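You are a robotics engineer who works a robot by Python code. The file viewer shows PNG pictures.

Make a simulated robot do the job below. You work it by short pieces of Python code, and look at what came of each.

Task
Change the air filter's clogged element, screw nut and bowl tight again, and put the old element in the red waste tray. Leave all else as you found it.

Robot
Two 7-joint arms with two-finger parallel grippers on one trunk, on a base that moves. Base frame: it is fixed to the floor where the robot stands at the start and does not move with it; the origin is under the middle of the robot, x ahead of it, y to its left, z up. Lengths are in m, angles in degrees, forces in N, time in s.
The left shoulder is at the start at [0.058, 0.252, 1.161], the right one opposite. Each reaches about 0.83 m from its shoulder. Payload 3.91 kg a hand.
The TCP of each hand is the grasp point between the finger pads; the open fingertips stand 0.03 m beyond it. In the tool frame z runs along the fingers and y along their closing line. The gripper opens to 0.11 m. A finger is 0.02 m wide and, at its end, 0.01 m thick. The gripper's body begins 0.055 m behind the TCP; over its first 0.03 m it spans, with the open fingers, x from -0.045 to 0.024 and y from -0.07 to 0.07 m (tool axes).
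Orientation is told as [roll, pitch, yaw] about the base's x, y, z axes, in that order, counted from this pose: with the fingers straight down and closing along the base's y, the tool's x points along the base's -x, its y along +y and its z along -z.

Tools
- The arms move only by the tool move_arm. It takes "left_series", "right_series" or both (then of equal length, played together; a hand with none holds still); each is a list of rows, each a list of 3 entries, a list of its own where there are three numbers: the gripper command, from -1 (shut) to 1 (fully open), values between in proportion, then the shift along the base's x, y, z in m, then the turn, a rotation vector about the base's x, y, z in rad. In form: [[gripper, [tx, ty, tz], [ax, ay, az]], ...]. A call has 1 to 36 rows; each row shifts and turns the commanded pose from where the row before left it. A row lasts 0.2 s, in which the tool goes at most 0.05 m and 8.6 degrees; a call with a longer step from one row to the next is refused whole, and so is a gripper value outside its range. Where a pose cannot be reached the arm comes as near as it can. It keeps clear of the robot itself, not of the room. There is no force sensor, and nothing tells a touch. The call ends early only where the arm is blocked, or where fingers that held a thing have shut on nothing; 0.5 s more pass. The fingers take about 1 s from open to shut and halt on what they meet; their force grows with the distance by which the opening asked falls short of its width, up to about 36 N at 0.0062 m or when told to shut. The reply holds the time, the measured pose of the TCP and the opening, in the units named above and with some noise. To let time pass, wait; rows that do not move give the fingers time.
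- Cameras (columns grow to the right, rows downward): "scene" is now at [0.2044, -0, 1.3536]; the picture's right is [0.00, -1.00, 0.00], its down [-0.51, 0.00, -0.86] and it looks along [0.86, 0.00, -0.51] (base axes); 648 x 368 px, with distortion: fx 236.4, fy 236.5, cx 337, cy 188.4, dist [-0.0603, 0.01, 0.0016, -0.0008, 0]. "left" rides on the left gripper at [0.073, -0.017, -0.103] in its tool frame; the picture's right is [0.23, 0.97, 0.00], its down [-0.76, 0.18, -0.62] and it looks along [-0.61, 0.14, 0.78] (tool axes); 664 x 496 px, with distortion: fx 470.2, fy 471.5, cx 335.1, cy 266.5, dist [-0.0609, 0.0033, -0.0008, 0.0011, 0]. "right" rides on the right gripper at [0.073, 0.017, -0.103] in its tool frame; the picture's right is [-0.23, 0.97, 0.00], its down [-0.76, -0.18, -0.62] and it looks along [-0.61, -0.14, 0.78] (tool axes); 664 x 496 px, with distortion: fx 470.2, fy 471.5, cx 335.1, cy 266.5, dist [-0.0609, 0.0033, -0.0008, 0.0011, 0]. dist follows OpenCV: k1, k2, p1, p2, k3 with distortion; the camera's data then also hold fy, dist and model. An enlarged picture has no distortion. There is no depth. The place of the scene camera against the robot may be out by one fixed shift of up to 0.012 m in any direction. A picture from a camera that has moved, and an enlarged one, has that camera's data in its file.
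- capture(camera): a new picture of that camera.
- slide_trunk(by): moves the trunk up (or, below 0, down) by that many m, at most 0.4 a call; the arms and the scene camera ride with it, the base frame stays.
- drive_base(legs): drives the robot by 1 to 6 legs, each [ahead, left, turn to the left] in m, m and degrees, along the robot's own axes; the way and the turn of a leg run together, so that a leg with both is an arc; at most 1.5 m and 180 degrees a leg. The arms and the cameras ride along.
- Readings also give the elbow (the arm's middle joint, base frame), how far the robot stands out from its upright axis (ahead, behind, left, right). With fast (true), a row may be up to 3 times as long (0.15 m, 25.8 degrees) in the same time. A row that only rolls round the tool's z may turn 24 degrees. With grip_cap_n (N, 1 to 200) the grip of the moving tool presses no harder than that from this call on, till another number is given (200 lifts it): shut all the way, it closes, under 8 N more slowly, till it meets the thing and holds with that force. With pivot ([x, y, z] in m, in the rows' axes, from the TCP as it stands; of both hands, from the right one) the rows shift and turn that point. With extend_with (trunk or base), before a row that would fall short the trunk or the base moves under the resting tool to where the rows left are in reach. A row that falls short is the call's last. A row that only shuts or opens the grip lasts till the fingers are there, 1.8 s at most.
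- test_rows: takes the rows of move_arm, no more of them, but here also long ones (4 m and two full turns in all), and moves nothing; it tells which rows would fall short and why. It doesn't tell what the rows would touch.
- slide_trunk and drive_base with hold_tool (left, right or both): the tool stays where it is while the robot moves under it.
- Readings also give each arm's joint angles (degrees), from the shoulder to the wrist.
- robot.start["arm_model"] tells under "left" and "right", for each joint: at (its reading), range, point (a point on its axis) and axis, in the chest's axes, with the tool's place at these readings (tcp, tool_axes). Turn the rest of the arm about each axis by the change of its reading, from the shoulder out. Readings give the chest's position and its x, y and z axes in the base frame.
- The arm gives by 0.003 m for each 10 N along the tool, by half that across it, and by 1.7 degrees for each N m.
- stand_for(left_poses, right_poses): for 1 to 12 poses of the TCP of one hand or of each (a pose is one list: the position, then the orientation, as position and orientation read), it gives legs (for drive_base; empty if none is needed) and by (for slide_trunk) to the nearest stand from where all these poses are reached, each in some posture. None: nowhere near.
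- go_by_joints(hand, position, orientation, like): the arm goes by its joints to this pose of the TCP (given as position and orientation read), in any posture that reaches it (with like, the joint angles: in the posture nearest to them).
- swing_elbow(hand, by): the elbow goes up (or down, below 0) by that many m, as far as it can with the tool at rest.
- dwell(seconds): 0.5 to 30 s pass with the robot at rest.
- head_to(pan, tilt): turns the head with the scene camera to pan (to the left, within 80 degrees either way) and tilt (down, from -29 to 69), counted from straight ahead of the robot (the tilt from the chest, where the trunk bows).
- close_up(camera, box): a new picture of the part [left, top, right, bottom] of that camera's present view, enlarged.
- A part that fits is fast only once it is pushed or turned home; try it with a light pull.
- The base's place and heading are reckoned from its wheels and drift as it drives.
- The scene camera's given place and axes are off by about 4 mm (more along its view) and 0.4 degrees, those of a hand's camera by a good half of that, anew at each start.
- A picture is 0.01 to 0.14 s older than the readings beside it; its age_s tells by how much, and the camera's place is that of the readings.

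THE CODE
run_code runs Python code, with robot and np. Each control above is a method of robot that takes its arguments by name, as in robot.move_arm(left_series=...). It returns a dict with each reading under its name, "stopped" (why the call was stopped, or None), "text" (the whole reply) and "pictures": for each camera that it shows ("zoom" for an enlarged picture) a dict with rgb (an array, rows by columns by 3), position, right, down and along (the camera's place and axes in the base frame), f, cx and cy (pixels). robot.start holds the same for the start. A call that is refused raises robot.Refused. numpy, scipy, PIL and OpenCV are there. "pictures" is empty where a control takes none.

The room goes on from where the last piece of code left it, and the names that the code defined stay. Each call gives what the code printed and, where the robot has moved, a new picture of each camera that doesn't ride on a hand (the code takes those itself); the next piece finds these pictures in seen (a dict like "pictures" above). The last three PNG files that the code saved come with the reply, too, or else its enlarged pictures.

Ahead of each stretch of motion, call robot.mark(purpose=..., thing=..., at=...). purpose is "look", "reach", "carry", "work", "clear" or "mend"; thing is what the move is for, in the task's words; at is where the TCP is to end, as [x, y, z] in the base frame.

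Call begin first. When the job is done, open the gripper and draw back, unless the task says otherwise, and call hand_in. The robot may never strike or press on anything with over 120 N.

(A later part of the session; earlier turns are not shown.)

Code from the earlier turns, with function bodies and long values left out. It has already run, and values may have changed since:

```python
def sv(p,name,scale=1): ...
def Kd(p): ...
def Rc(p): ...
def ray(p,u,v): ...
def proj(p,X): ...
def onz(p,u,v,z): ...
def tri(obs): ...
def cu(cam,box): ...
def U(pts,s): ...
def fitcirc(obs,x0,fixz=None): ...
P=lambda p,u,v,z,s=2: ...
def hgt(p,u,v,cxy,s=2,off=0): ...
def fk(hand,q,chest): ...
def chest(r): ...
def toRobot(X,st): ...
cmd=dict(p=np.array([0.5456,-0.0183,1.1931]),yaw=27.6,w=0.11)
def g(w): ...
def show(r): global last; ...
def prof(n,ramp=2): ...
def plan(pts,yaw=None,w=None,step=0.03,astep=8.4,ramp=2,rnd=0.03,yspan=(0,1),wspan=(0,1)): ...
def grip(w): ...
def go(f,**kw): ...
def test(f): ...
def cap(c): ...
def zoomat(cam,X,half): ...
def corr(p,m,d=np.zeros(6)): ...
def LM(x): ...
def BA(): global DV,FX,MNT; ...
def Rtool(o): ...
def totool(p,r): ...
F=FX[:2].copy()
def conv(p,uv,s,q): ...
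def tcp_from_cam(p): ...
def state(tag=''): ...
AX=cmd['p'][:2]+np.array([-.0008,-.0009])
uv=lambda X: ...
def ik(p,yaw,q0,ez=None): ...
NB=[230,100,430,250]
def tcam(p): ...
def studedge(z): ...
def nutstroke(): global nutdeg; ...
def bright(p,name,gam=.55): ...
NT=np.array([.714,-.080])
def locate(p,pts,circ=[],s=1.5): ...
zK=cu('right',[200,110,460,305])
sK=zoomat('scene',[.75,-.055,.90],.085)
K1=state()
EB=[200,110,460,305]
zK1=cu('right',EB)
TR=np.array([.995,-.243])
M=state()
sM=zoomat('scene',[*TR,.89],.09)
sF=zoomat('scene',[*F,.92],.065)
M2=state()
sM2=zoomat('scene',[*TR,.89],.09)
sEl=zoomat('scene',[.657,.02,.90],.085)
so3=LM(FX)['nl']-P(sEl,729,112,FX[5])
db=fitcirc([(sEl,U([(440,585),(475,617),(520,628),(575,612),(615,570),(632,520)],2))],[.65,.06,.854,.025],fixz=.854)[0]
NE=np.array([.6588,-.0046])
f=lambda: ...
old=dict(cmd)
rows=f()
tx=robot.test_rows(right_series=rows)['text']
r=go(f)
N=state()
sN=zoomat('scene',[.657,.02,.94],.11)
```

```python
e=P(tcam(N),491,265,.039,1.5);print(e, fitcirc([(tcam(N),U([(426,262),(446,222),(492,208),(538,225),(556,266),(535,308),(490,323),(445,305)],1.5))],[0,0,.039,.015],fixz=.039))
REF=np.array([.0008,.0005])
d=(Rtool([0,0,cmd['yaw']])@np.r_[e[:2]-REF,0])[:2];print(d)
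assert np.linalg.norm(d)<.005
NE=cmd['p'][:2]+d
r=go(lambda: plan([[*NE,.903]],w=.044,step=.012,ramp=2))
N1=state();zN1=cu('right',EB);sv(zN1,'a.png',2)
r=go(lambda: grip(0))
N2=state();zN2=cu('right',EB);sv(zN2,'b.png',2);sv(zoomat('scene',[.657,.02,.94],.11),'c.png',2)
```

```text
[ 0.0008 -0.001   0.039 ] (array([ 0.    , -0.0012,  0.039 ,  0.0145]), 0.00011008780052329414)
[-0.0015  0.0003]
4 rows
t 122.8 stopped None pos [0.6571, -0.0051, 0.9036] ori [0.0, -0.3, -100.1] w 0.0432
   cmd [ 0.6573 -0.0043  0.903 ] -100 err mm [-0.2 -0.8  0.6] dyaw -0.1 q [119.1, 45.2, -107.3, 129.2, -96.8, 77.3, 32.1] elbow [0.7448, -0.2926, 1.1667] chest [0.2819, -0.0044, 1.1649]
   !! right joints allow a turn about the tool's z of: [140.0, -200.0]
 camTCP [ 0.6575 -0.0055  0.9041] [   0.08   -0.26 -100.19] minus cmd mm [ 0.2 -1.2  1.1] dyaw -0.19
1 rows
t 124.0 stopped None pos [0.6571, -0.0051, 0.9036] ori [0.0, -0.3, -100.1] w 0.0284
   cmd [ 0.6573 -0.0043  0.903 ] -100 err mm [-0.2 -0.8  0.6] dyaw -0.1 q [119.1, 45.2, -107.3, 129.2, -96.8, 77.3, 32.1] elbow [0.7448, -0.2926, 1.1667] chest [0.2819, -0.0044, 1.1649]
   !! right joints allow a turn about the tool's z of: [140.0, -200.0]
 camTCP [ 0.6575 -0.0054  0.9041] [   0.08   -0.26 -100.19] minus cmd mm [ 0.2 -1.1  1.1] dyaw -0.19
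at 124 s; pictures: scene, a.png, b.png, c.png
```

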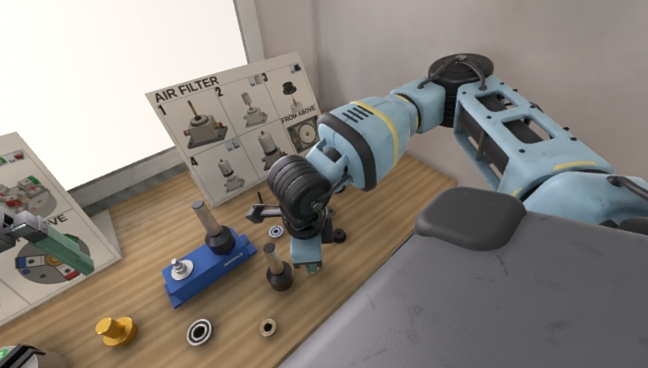

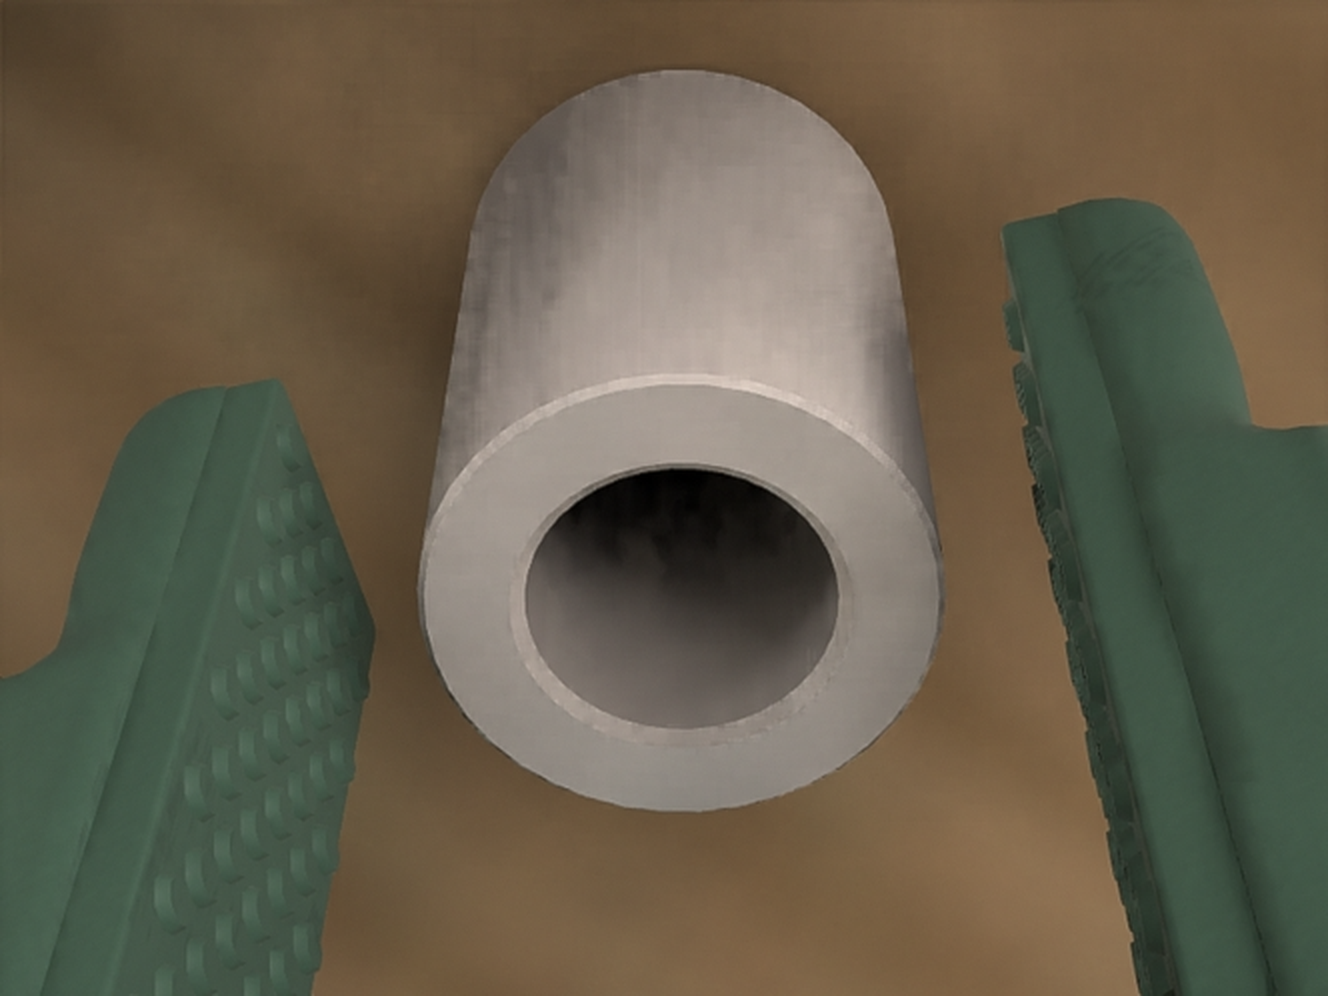

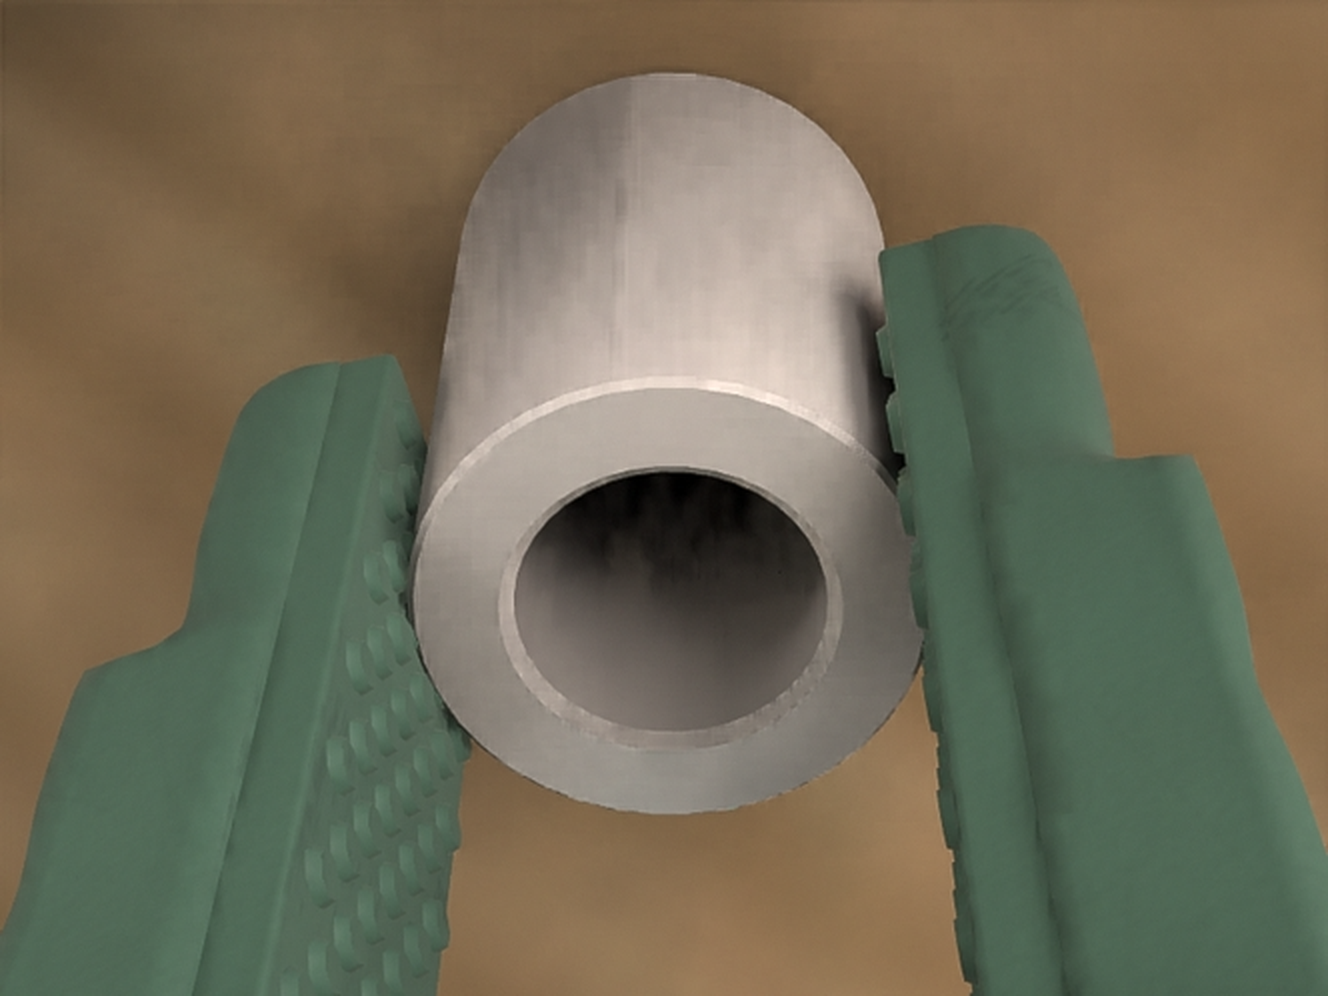

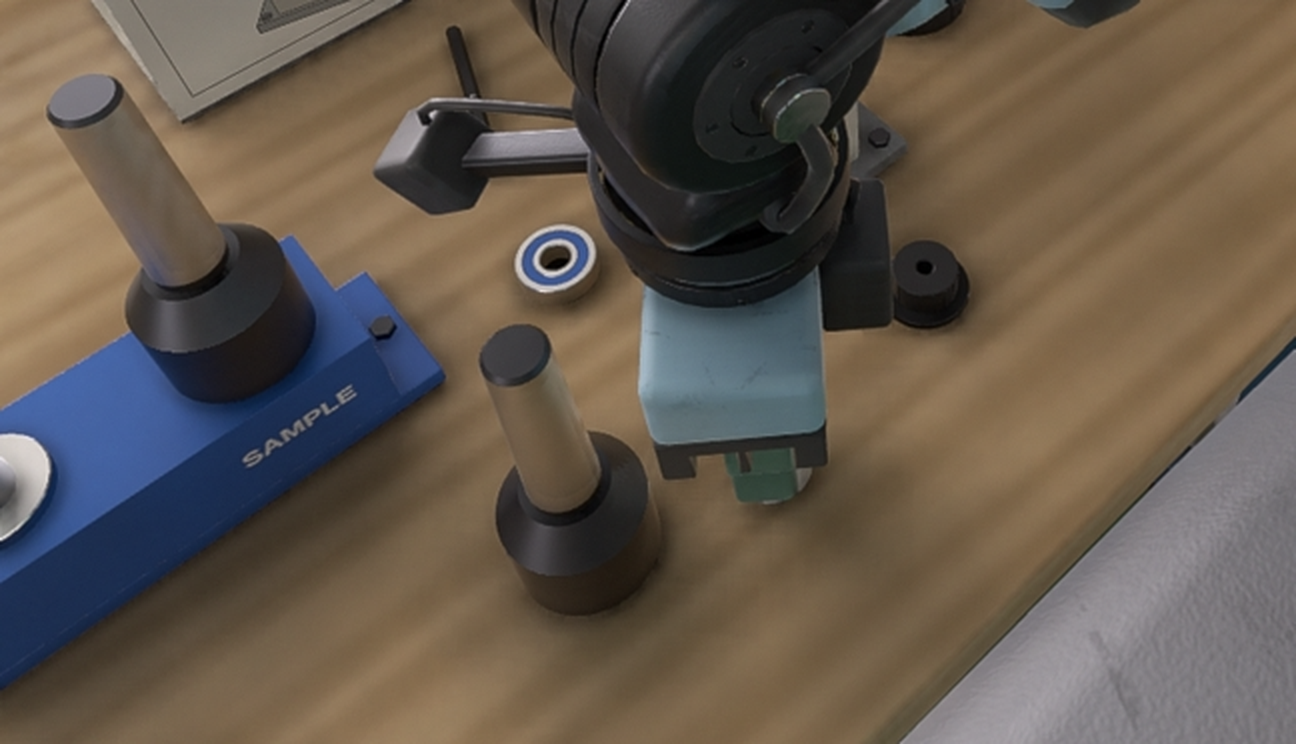

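```python
print('new in tool',P(tcam(zN2),670,603,.9041-.8971))
robot.mark(purpose='carry',thing="new element onto the filter's stud",at=[float(AX[0]),float(AX[1]),.963])
r=go(lambda: plan([[*NE,1.06],[*AX,1.06],[*AX,.979]],yaw=-40,step=.02,ramp=5,rnd=.028,yspan=(.2,.75)))
O=state();zO=cu('right',[190,0,430,180]);sv(zO,'a.png',2);zO2=cu('right',EB);sv(zO2,'b.png',2);sO=zoomat('scene',[*F,.94],.055);sv(sO,'c.png',2)
```

```text
new in tool [0.0014 0.0006 0.007 ]
23 rows
t 129.1 stopped None pos [0.7915, -0.0327, 0.9778] ori [0.2, -0.3, -40.0] w 0.0284
   cmd [ 0.7916 -0.0304  0.979 ] -40 err mm [-0.1 -2.3 -1.2] dyaw 0.0 q [122.5, 52.4, -97.9, 109.2, -86.4, 86.9, -56.1] elbow [0.7272, -0.3301, 1.1845] chest [0.2821, -0.005, 1.1667]
   !! right joints allow a turn about the tool's z of: [230.0, -110.0]
 camTCP [ 0.7912 -0.0315  0.9806] [  0.05  -0.26 -40.09] minus cmd mm [-0.3 -1.2  1.6] dyaw -0.09
at 129 s; pictures: scene, a.png, b.png, c.png
```

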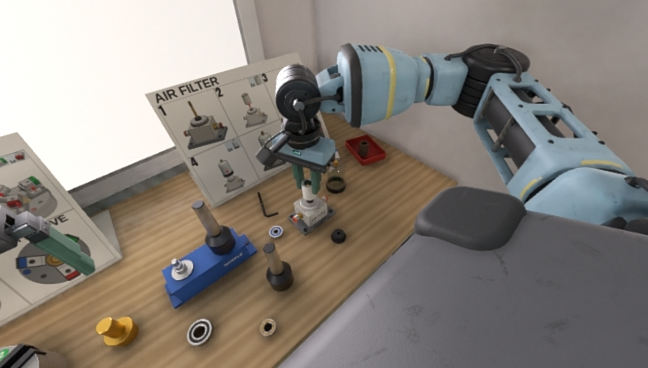

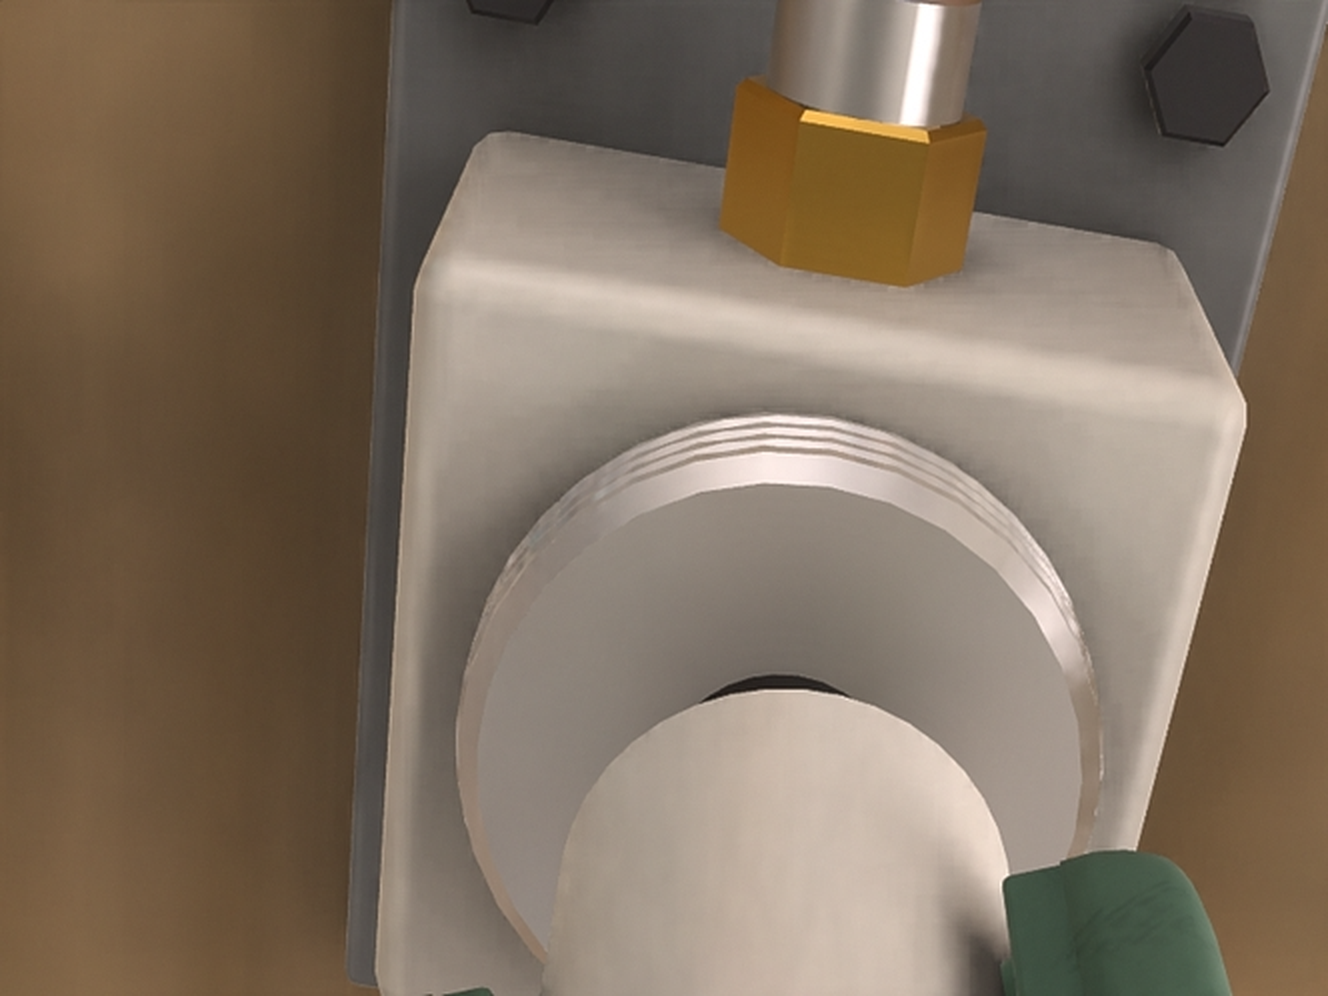

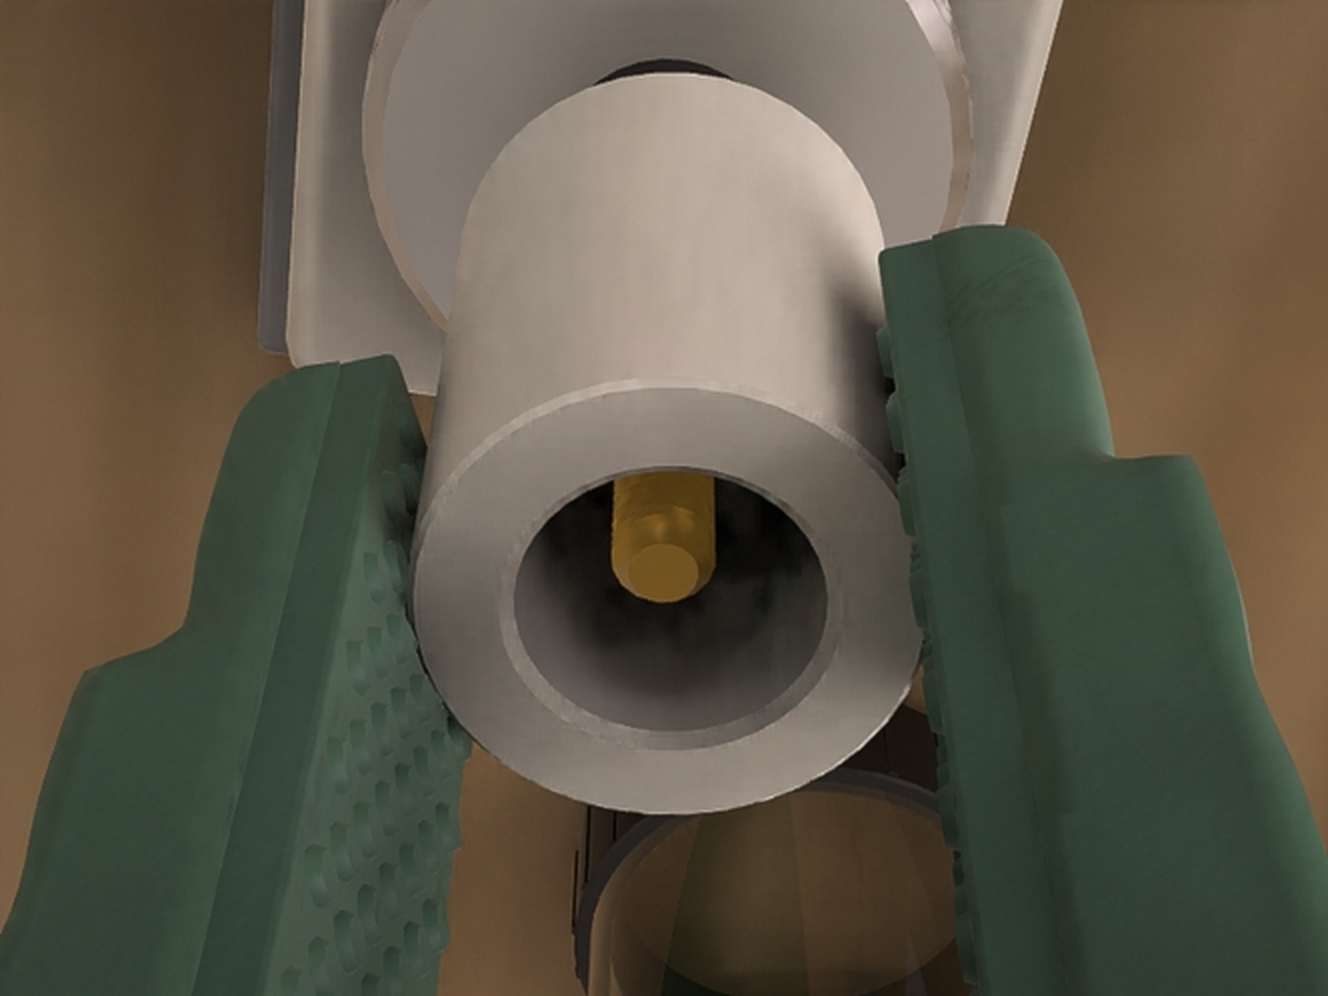

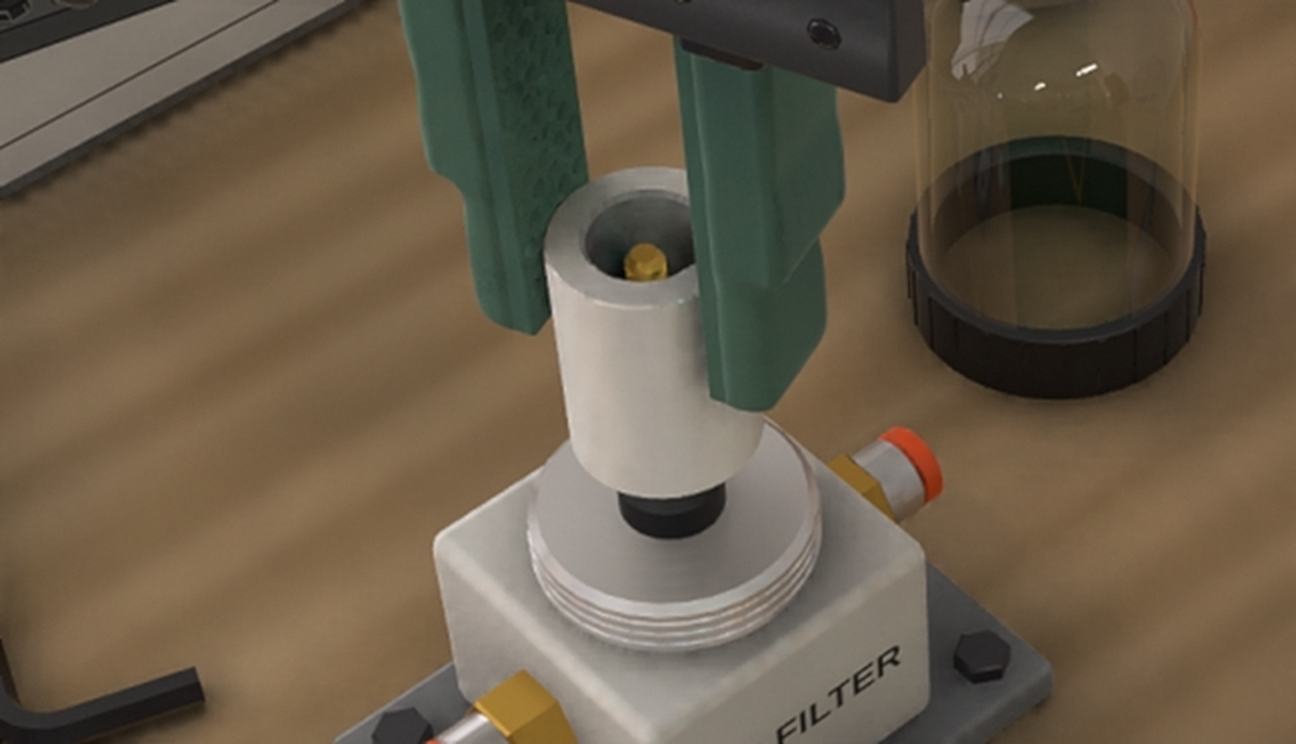

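```python
s_=P(tcam(zO2),664,572,.0105);print(s_)
d=(Rtool([0,0,cmd['yaw']])@np.r_[s_[:2]-np.array([.0014,.0006]),0])[:2];print(d)
d=np.clip(d,-.0006,.0006)
robot.mark(purpose='work',thing="new element (press onto its seat)",at=[float(AX[0]),float(AX[1]),.962])
r=go(lambda: plan([[*(AX+d),.975],[*(AX+d),.9605]],step=.004,ramp=1,rnd=.001))
O1=state();zO1=cu('right',[190,0,430,180]);sv(zO1,'a.png',2);zO3=cu('right',EB);sv(zO3,'b.png',2);sO1=zoomat('scene',[.75,-.055,.90],.085);sv(sO1,'c.png',2)
```

```text
[0.0013 0.0002 0.0105]
[-0.0002 -0.0004]
6 rows
t 130.5 stopped None pos [0.7895, -0.0319, 0.9637] ori [0.2, -0.3, -40.0] w 0.0284
   cmd [ 0.7914 -0.0308  0.9605] -40 err mm [-1.9 -1.1  3.2] dyaw 0.0 q [120.7, 52.4, -98.4, 109.3, -88.1, 85.4, -55.8] elbow [0.7279, -0.3344, 1.1755] chest [0.2816, -0.0051, 1.1668]
   !! right joints allow a turn about the tool's z of: [220.0, -110.0]
 camTCP [ 0.7892 -0.0322  0.9634] [  0.09  -0.28 -40.03] minus cmd mm [-2.2 -1.4  2.9] dyaw -0.03
at 131 s; pictures: scene, a.png, b.png, c.png
```

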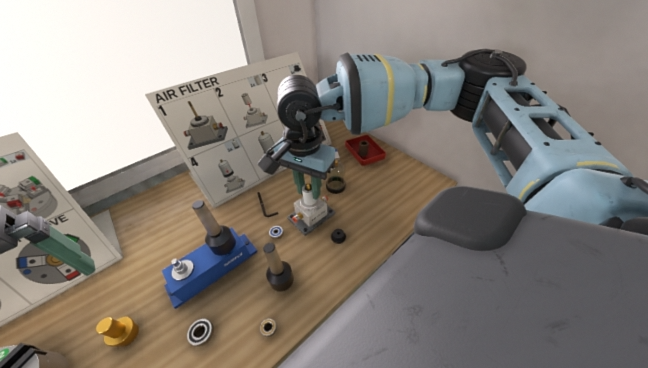

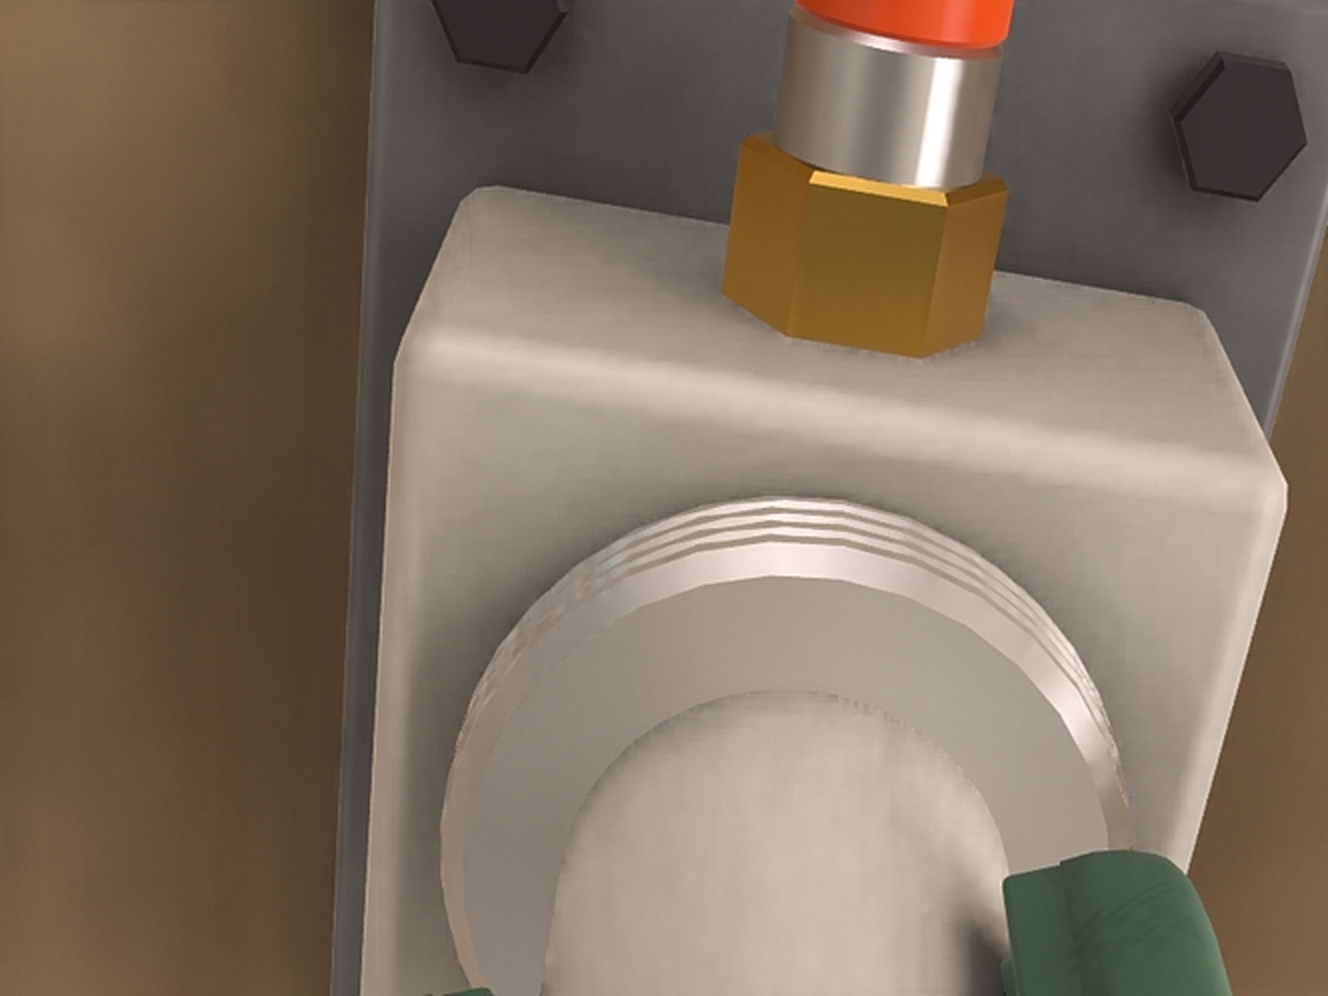

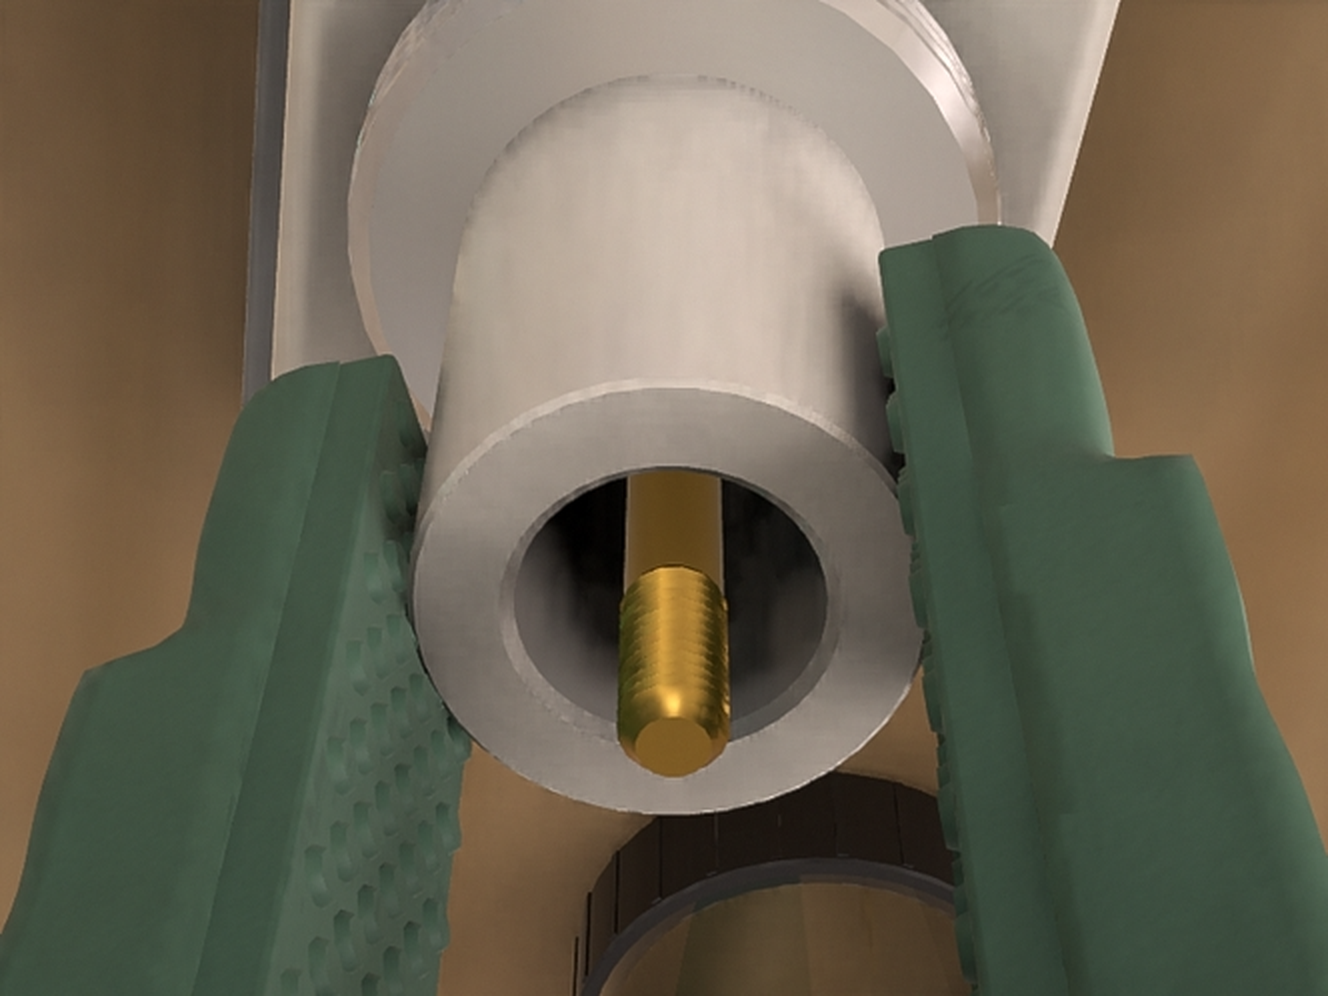

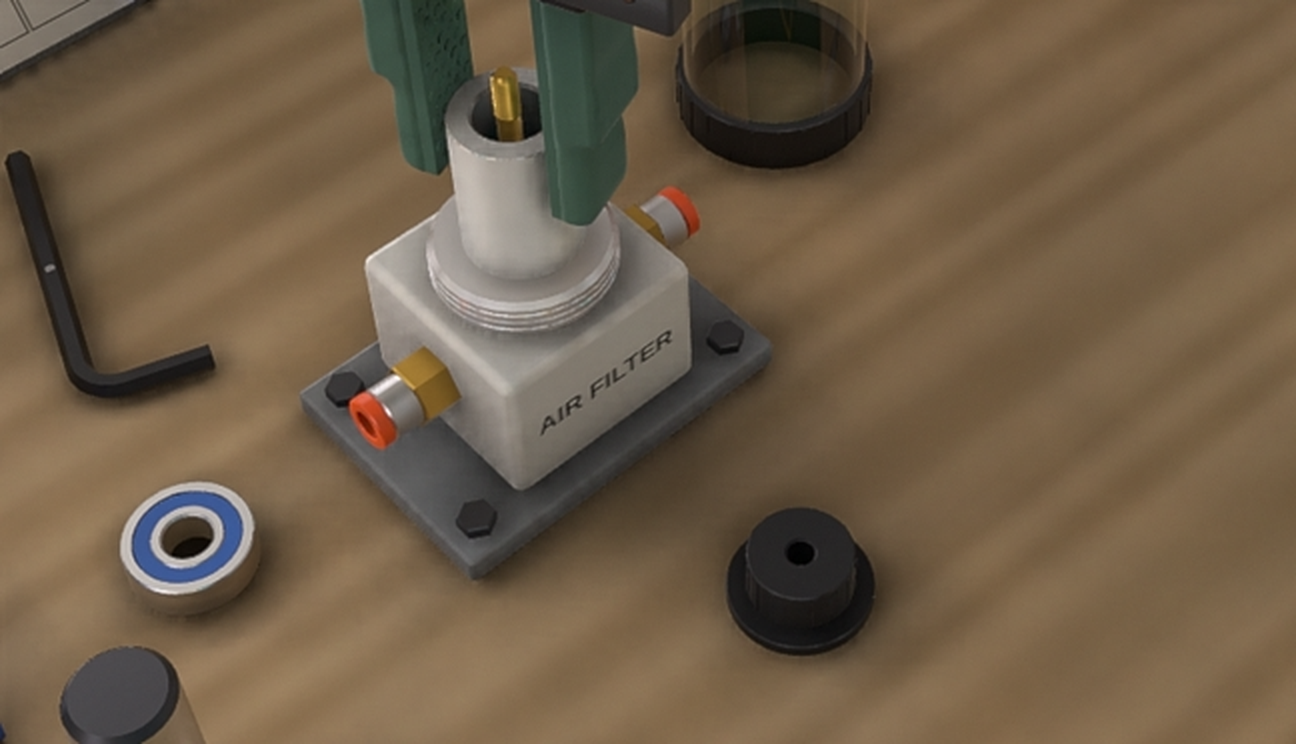

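```python
robot.mark(purpose='clear',thing="new element",at=[float(AX[0]),float(AX[1]),.962])
r=go(lambda: grip(.048),grip_cap_n=200)
zO4=cu('right',EB);sv(zO4,'a.png',2)
NT2=NT-np.array([.0005,0])
robot.mark(purpose='reach',thing="nut",at=[.7135,-.080,.886])
c_=cmd['p'][:2].copy()
r=go(lambda: plan([[*c_,1.025],[*NT2,1.025],[*NT2,.8858]],yaw=25,w=.044,step=.025,ramp=4,rnd=.03,yspan=(.1,.7),wspan=(.5,1)))
Q=state();zQ=cu('right',NB);bright(zQ,'b.png');sQ=zoomat('scene',[.75,-.055,.90],.085);sv(sQ,'c.png',2)
```

```text
1 rows
t 131.1 stopped None pos [0.7906, -0.0324, 0.96] ori [0.1, -0.4, -40.2] w 0.0485
   cmd [ 0.7914 -0.0308  0.9605] -40 err mm [-0.8 -1.6 -0.5] dyaw -0.2 q [120.5, 52.4, -98.6, 109.4, -88.3, 85.2, -55.7] elbow [0.7275, -0.3321, 1.1762] chest [0.2824, -0.0049, 1.1666]
   !! right joints allow a turn about the tool's z of: [220.0, -110.0]
17 rows
t 134.8 stopped None pos [0.7134, -0.0805, 0.8864] ori [0.1, -0.1, 24.9] w 0.0454
   cmd [ 0.7135 -0.08    0.8858] 25 err mm [-0.1 -0.5  0.6] dyaw -0.1 q [111.0, 61.9, -102.2, 127.3, -101.0, 78.8, -110.7] elbow [0.7061, -0.3833, 1.1418] chest [0.2824, -0.0047, 1.1668]
   !! right joints allow a turn about the tool's z of: [280.0, -60.0]
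 camTCP [ 0.7141 -0.0807  0.8859] [-0.05 -0.23 24.83] minus cmd mm [ 0.6 -0.7  0.1] dyaw -0.17
at 135 s; pictures: scene, a.png, b.png, c.png
```

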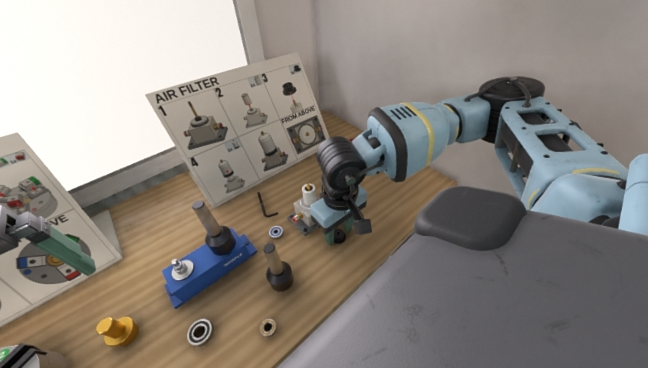

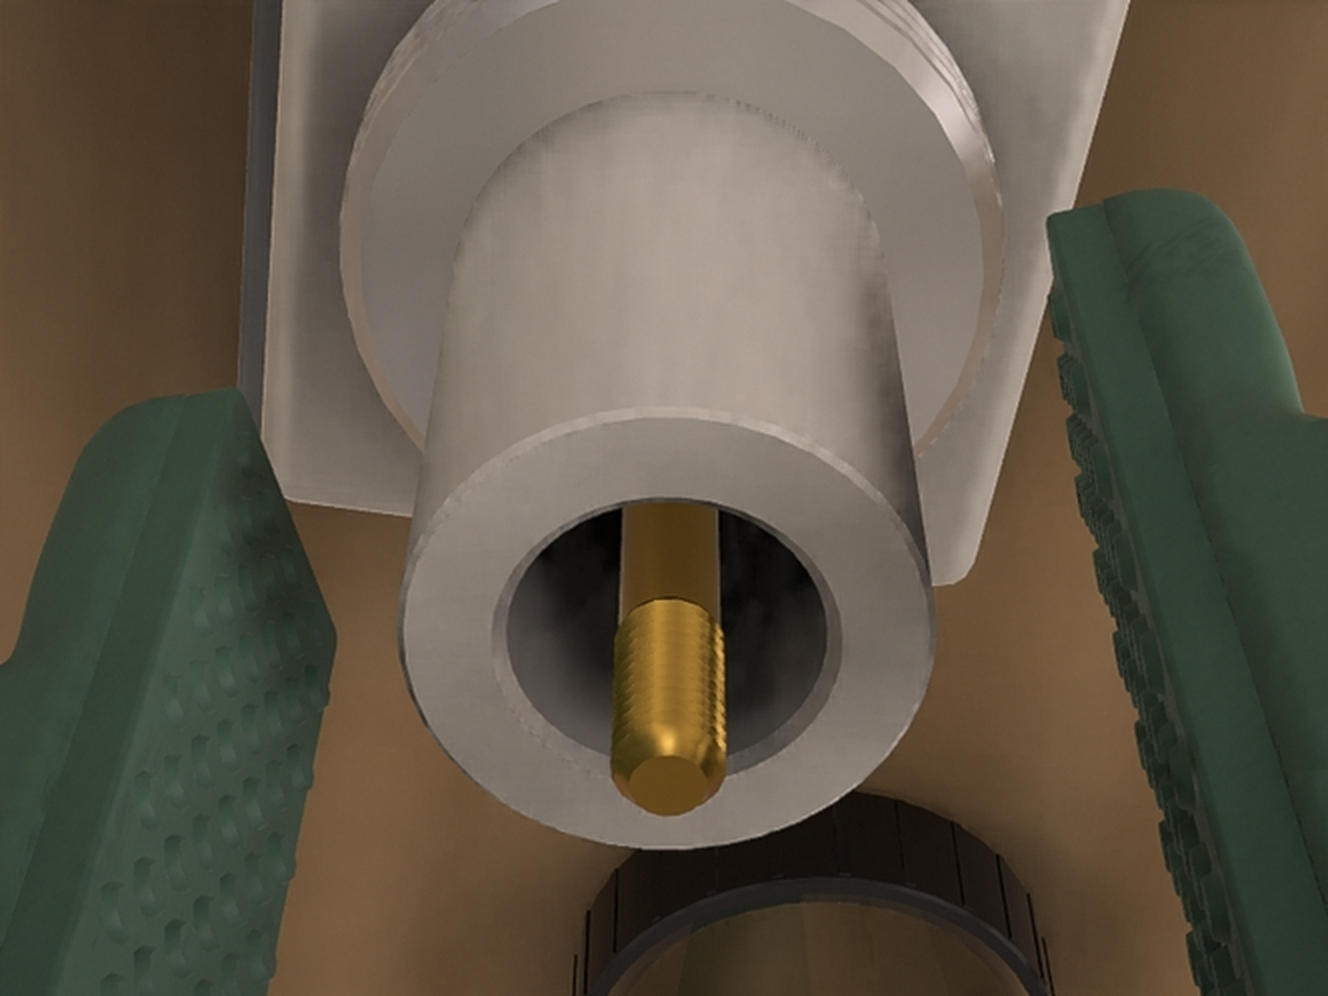

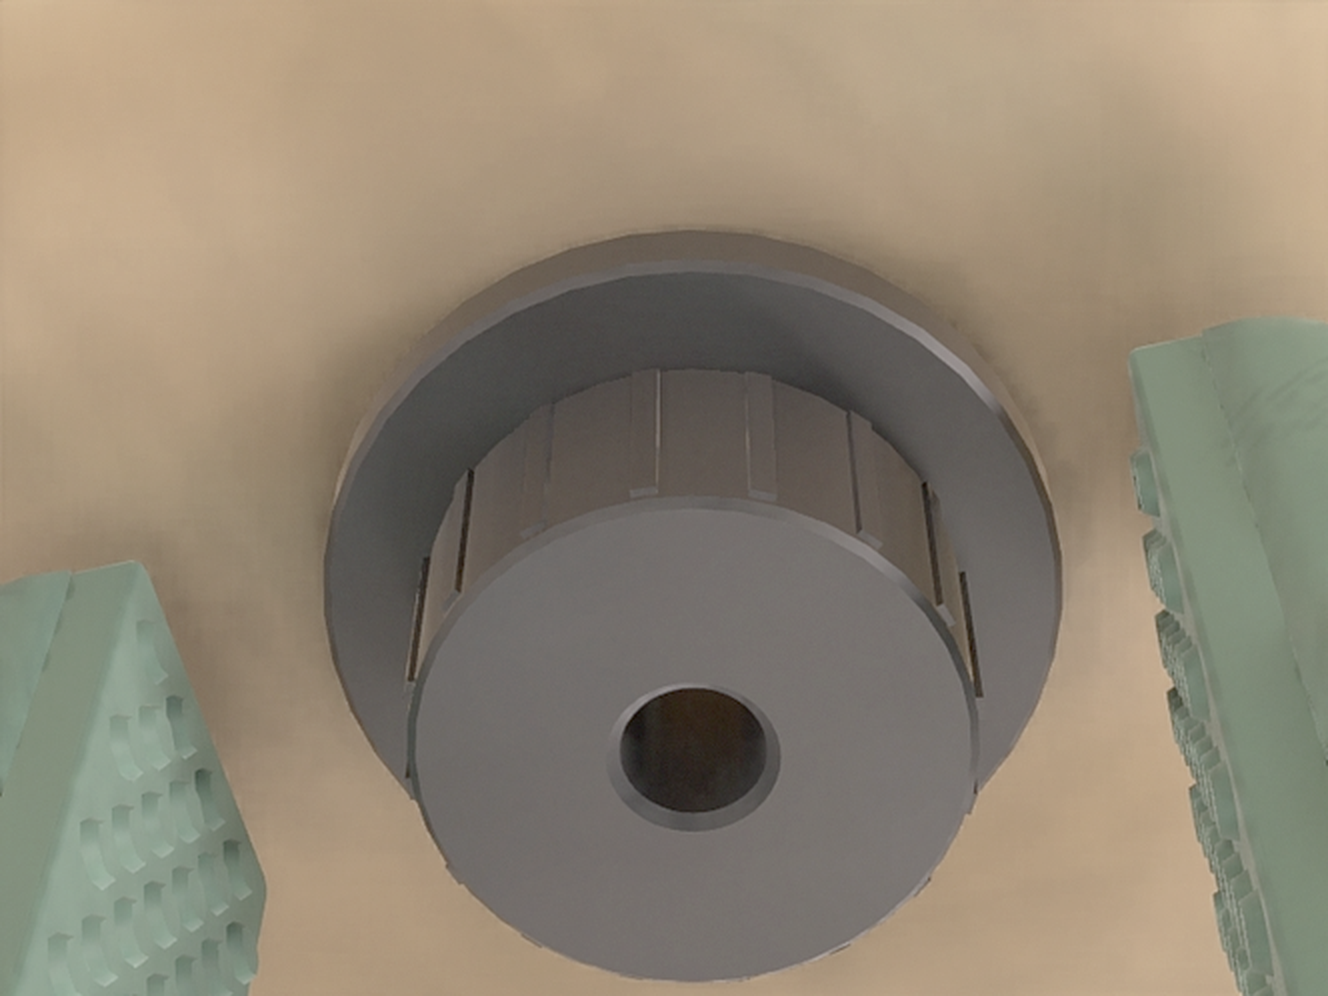

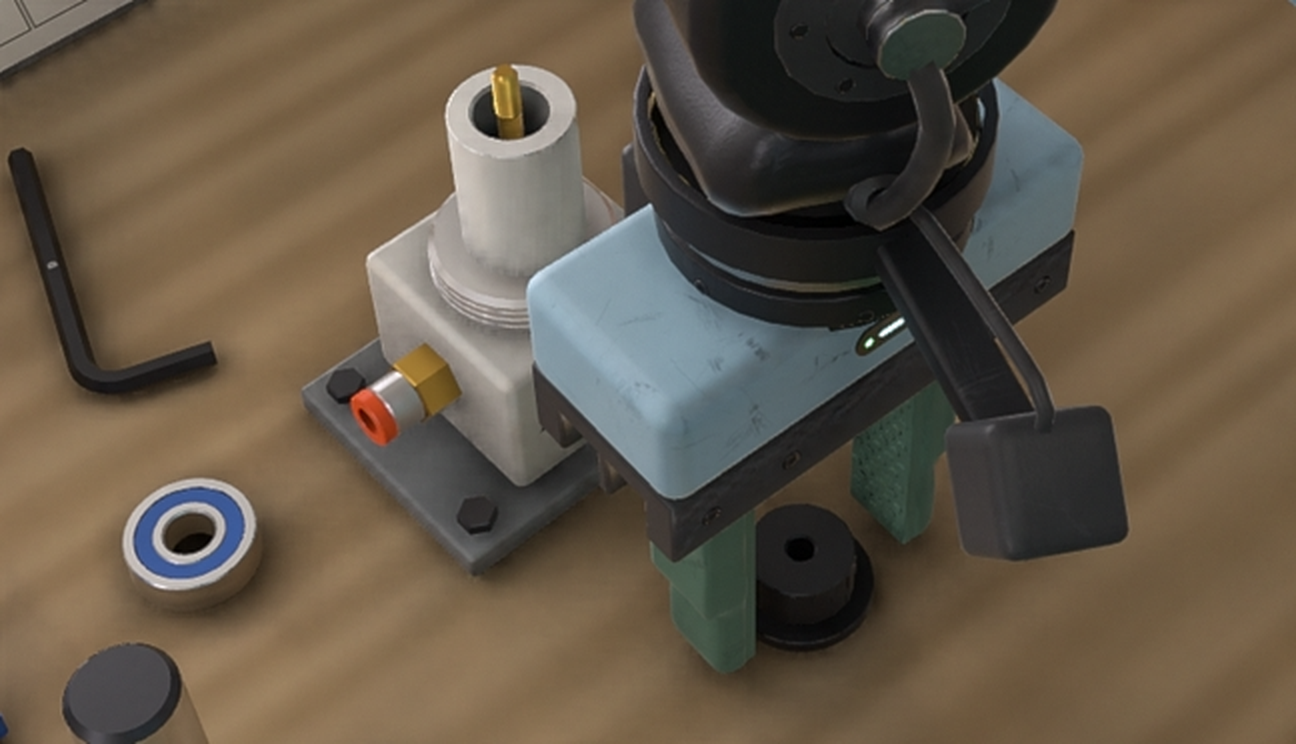

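```python
e=P(tcam(zQ),693,757,.0155)-P(tcam(zQ),669,757,.0155)
d=(Rtool([0,0,25])@e)[:2];print(d)
r=go(lambda: plan([[*(NT2+d),.8858]],w=.036)+grip(0))
zQ1=cu('right',NB);bright(zQ1,'a.png');state()
assert .022<r['right_grip_width']<.028
robot.mark(purpose='carry',thing="nut onto the stud",at=[float(AX[0]),float(AX[1]),.990])
c_=cmd['p'][:2].copy()
r=go(lambda: plan([[*c_,1.04],[*AX,1.04],[*AX,1.006]],yaw=63,step=.022,ramp=5,rnd=.03,yspan=(.3,.9)))
T=state();zT=cu('right',[190,30,430,210]);zT2=cu('right',NB);bright(zT,'b.png',.75);sT=zoomat('scene',[*F,.96],.055);sv(sT,'c.png',2)
```

```text
[-0.0002  0.0011]
2 rows
t 135.5 stopped None pos [0.7145, -0.0812, 0.886] ori [0.1, -0.1, 24.9] w 0.0245
   cmd [ 0.7133 -0.0789  0.8858] 25 err mm [ 1.2 -2.3  0.2] dyaw -0.1 q [111.0, 61.7, -102.1, 127.2, -101.0, 78.8, -110.6] elbow [0.7061, -0.3819, 1.1388] chest [0.2823, -0.0047, 1.1668]
   !! right joints allow a turn about the tool's z of: [280.0, -60.0]
 camTCP [ 0.7129 -0.0799  0.8873] [ 0.02 -0.29 24.94] minus cmd mm [-0.4 -1.   1.5] dyaw -0.06
17 rows
t 139.4 stopped None pos [0.7913, -0.0312, 1.0059] ori [-0.1, 0.1, 62.9] w 0.0245
   cmd [ 0.7916 -0.0304  1.006 ] 63 err mm [-0.3 -0.8 -0.1] dyaw -0.1 q [121.3, 52.4, -92.1, 108.6, -85.2, 91.7, -159.2] elbow [0.7282, -0.3316, 1.1833] chest [0.2816, -0.0042, 1.1678]
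   !! right joints allow a turn about the tool's z of: [330.0, -10.0]
 camTCP [ 0.7922 -0.0316  1.0069] [-0.09 -0.01 62.98] minus cmd mm [ 0.7 -1.3  0.9] dyaw -0.02
at 139 s; pictures: scene, a.png, b.png, c.png
```

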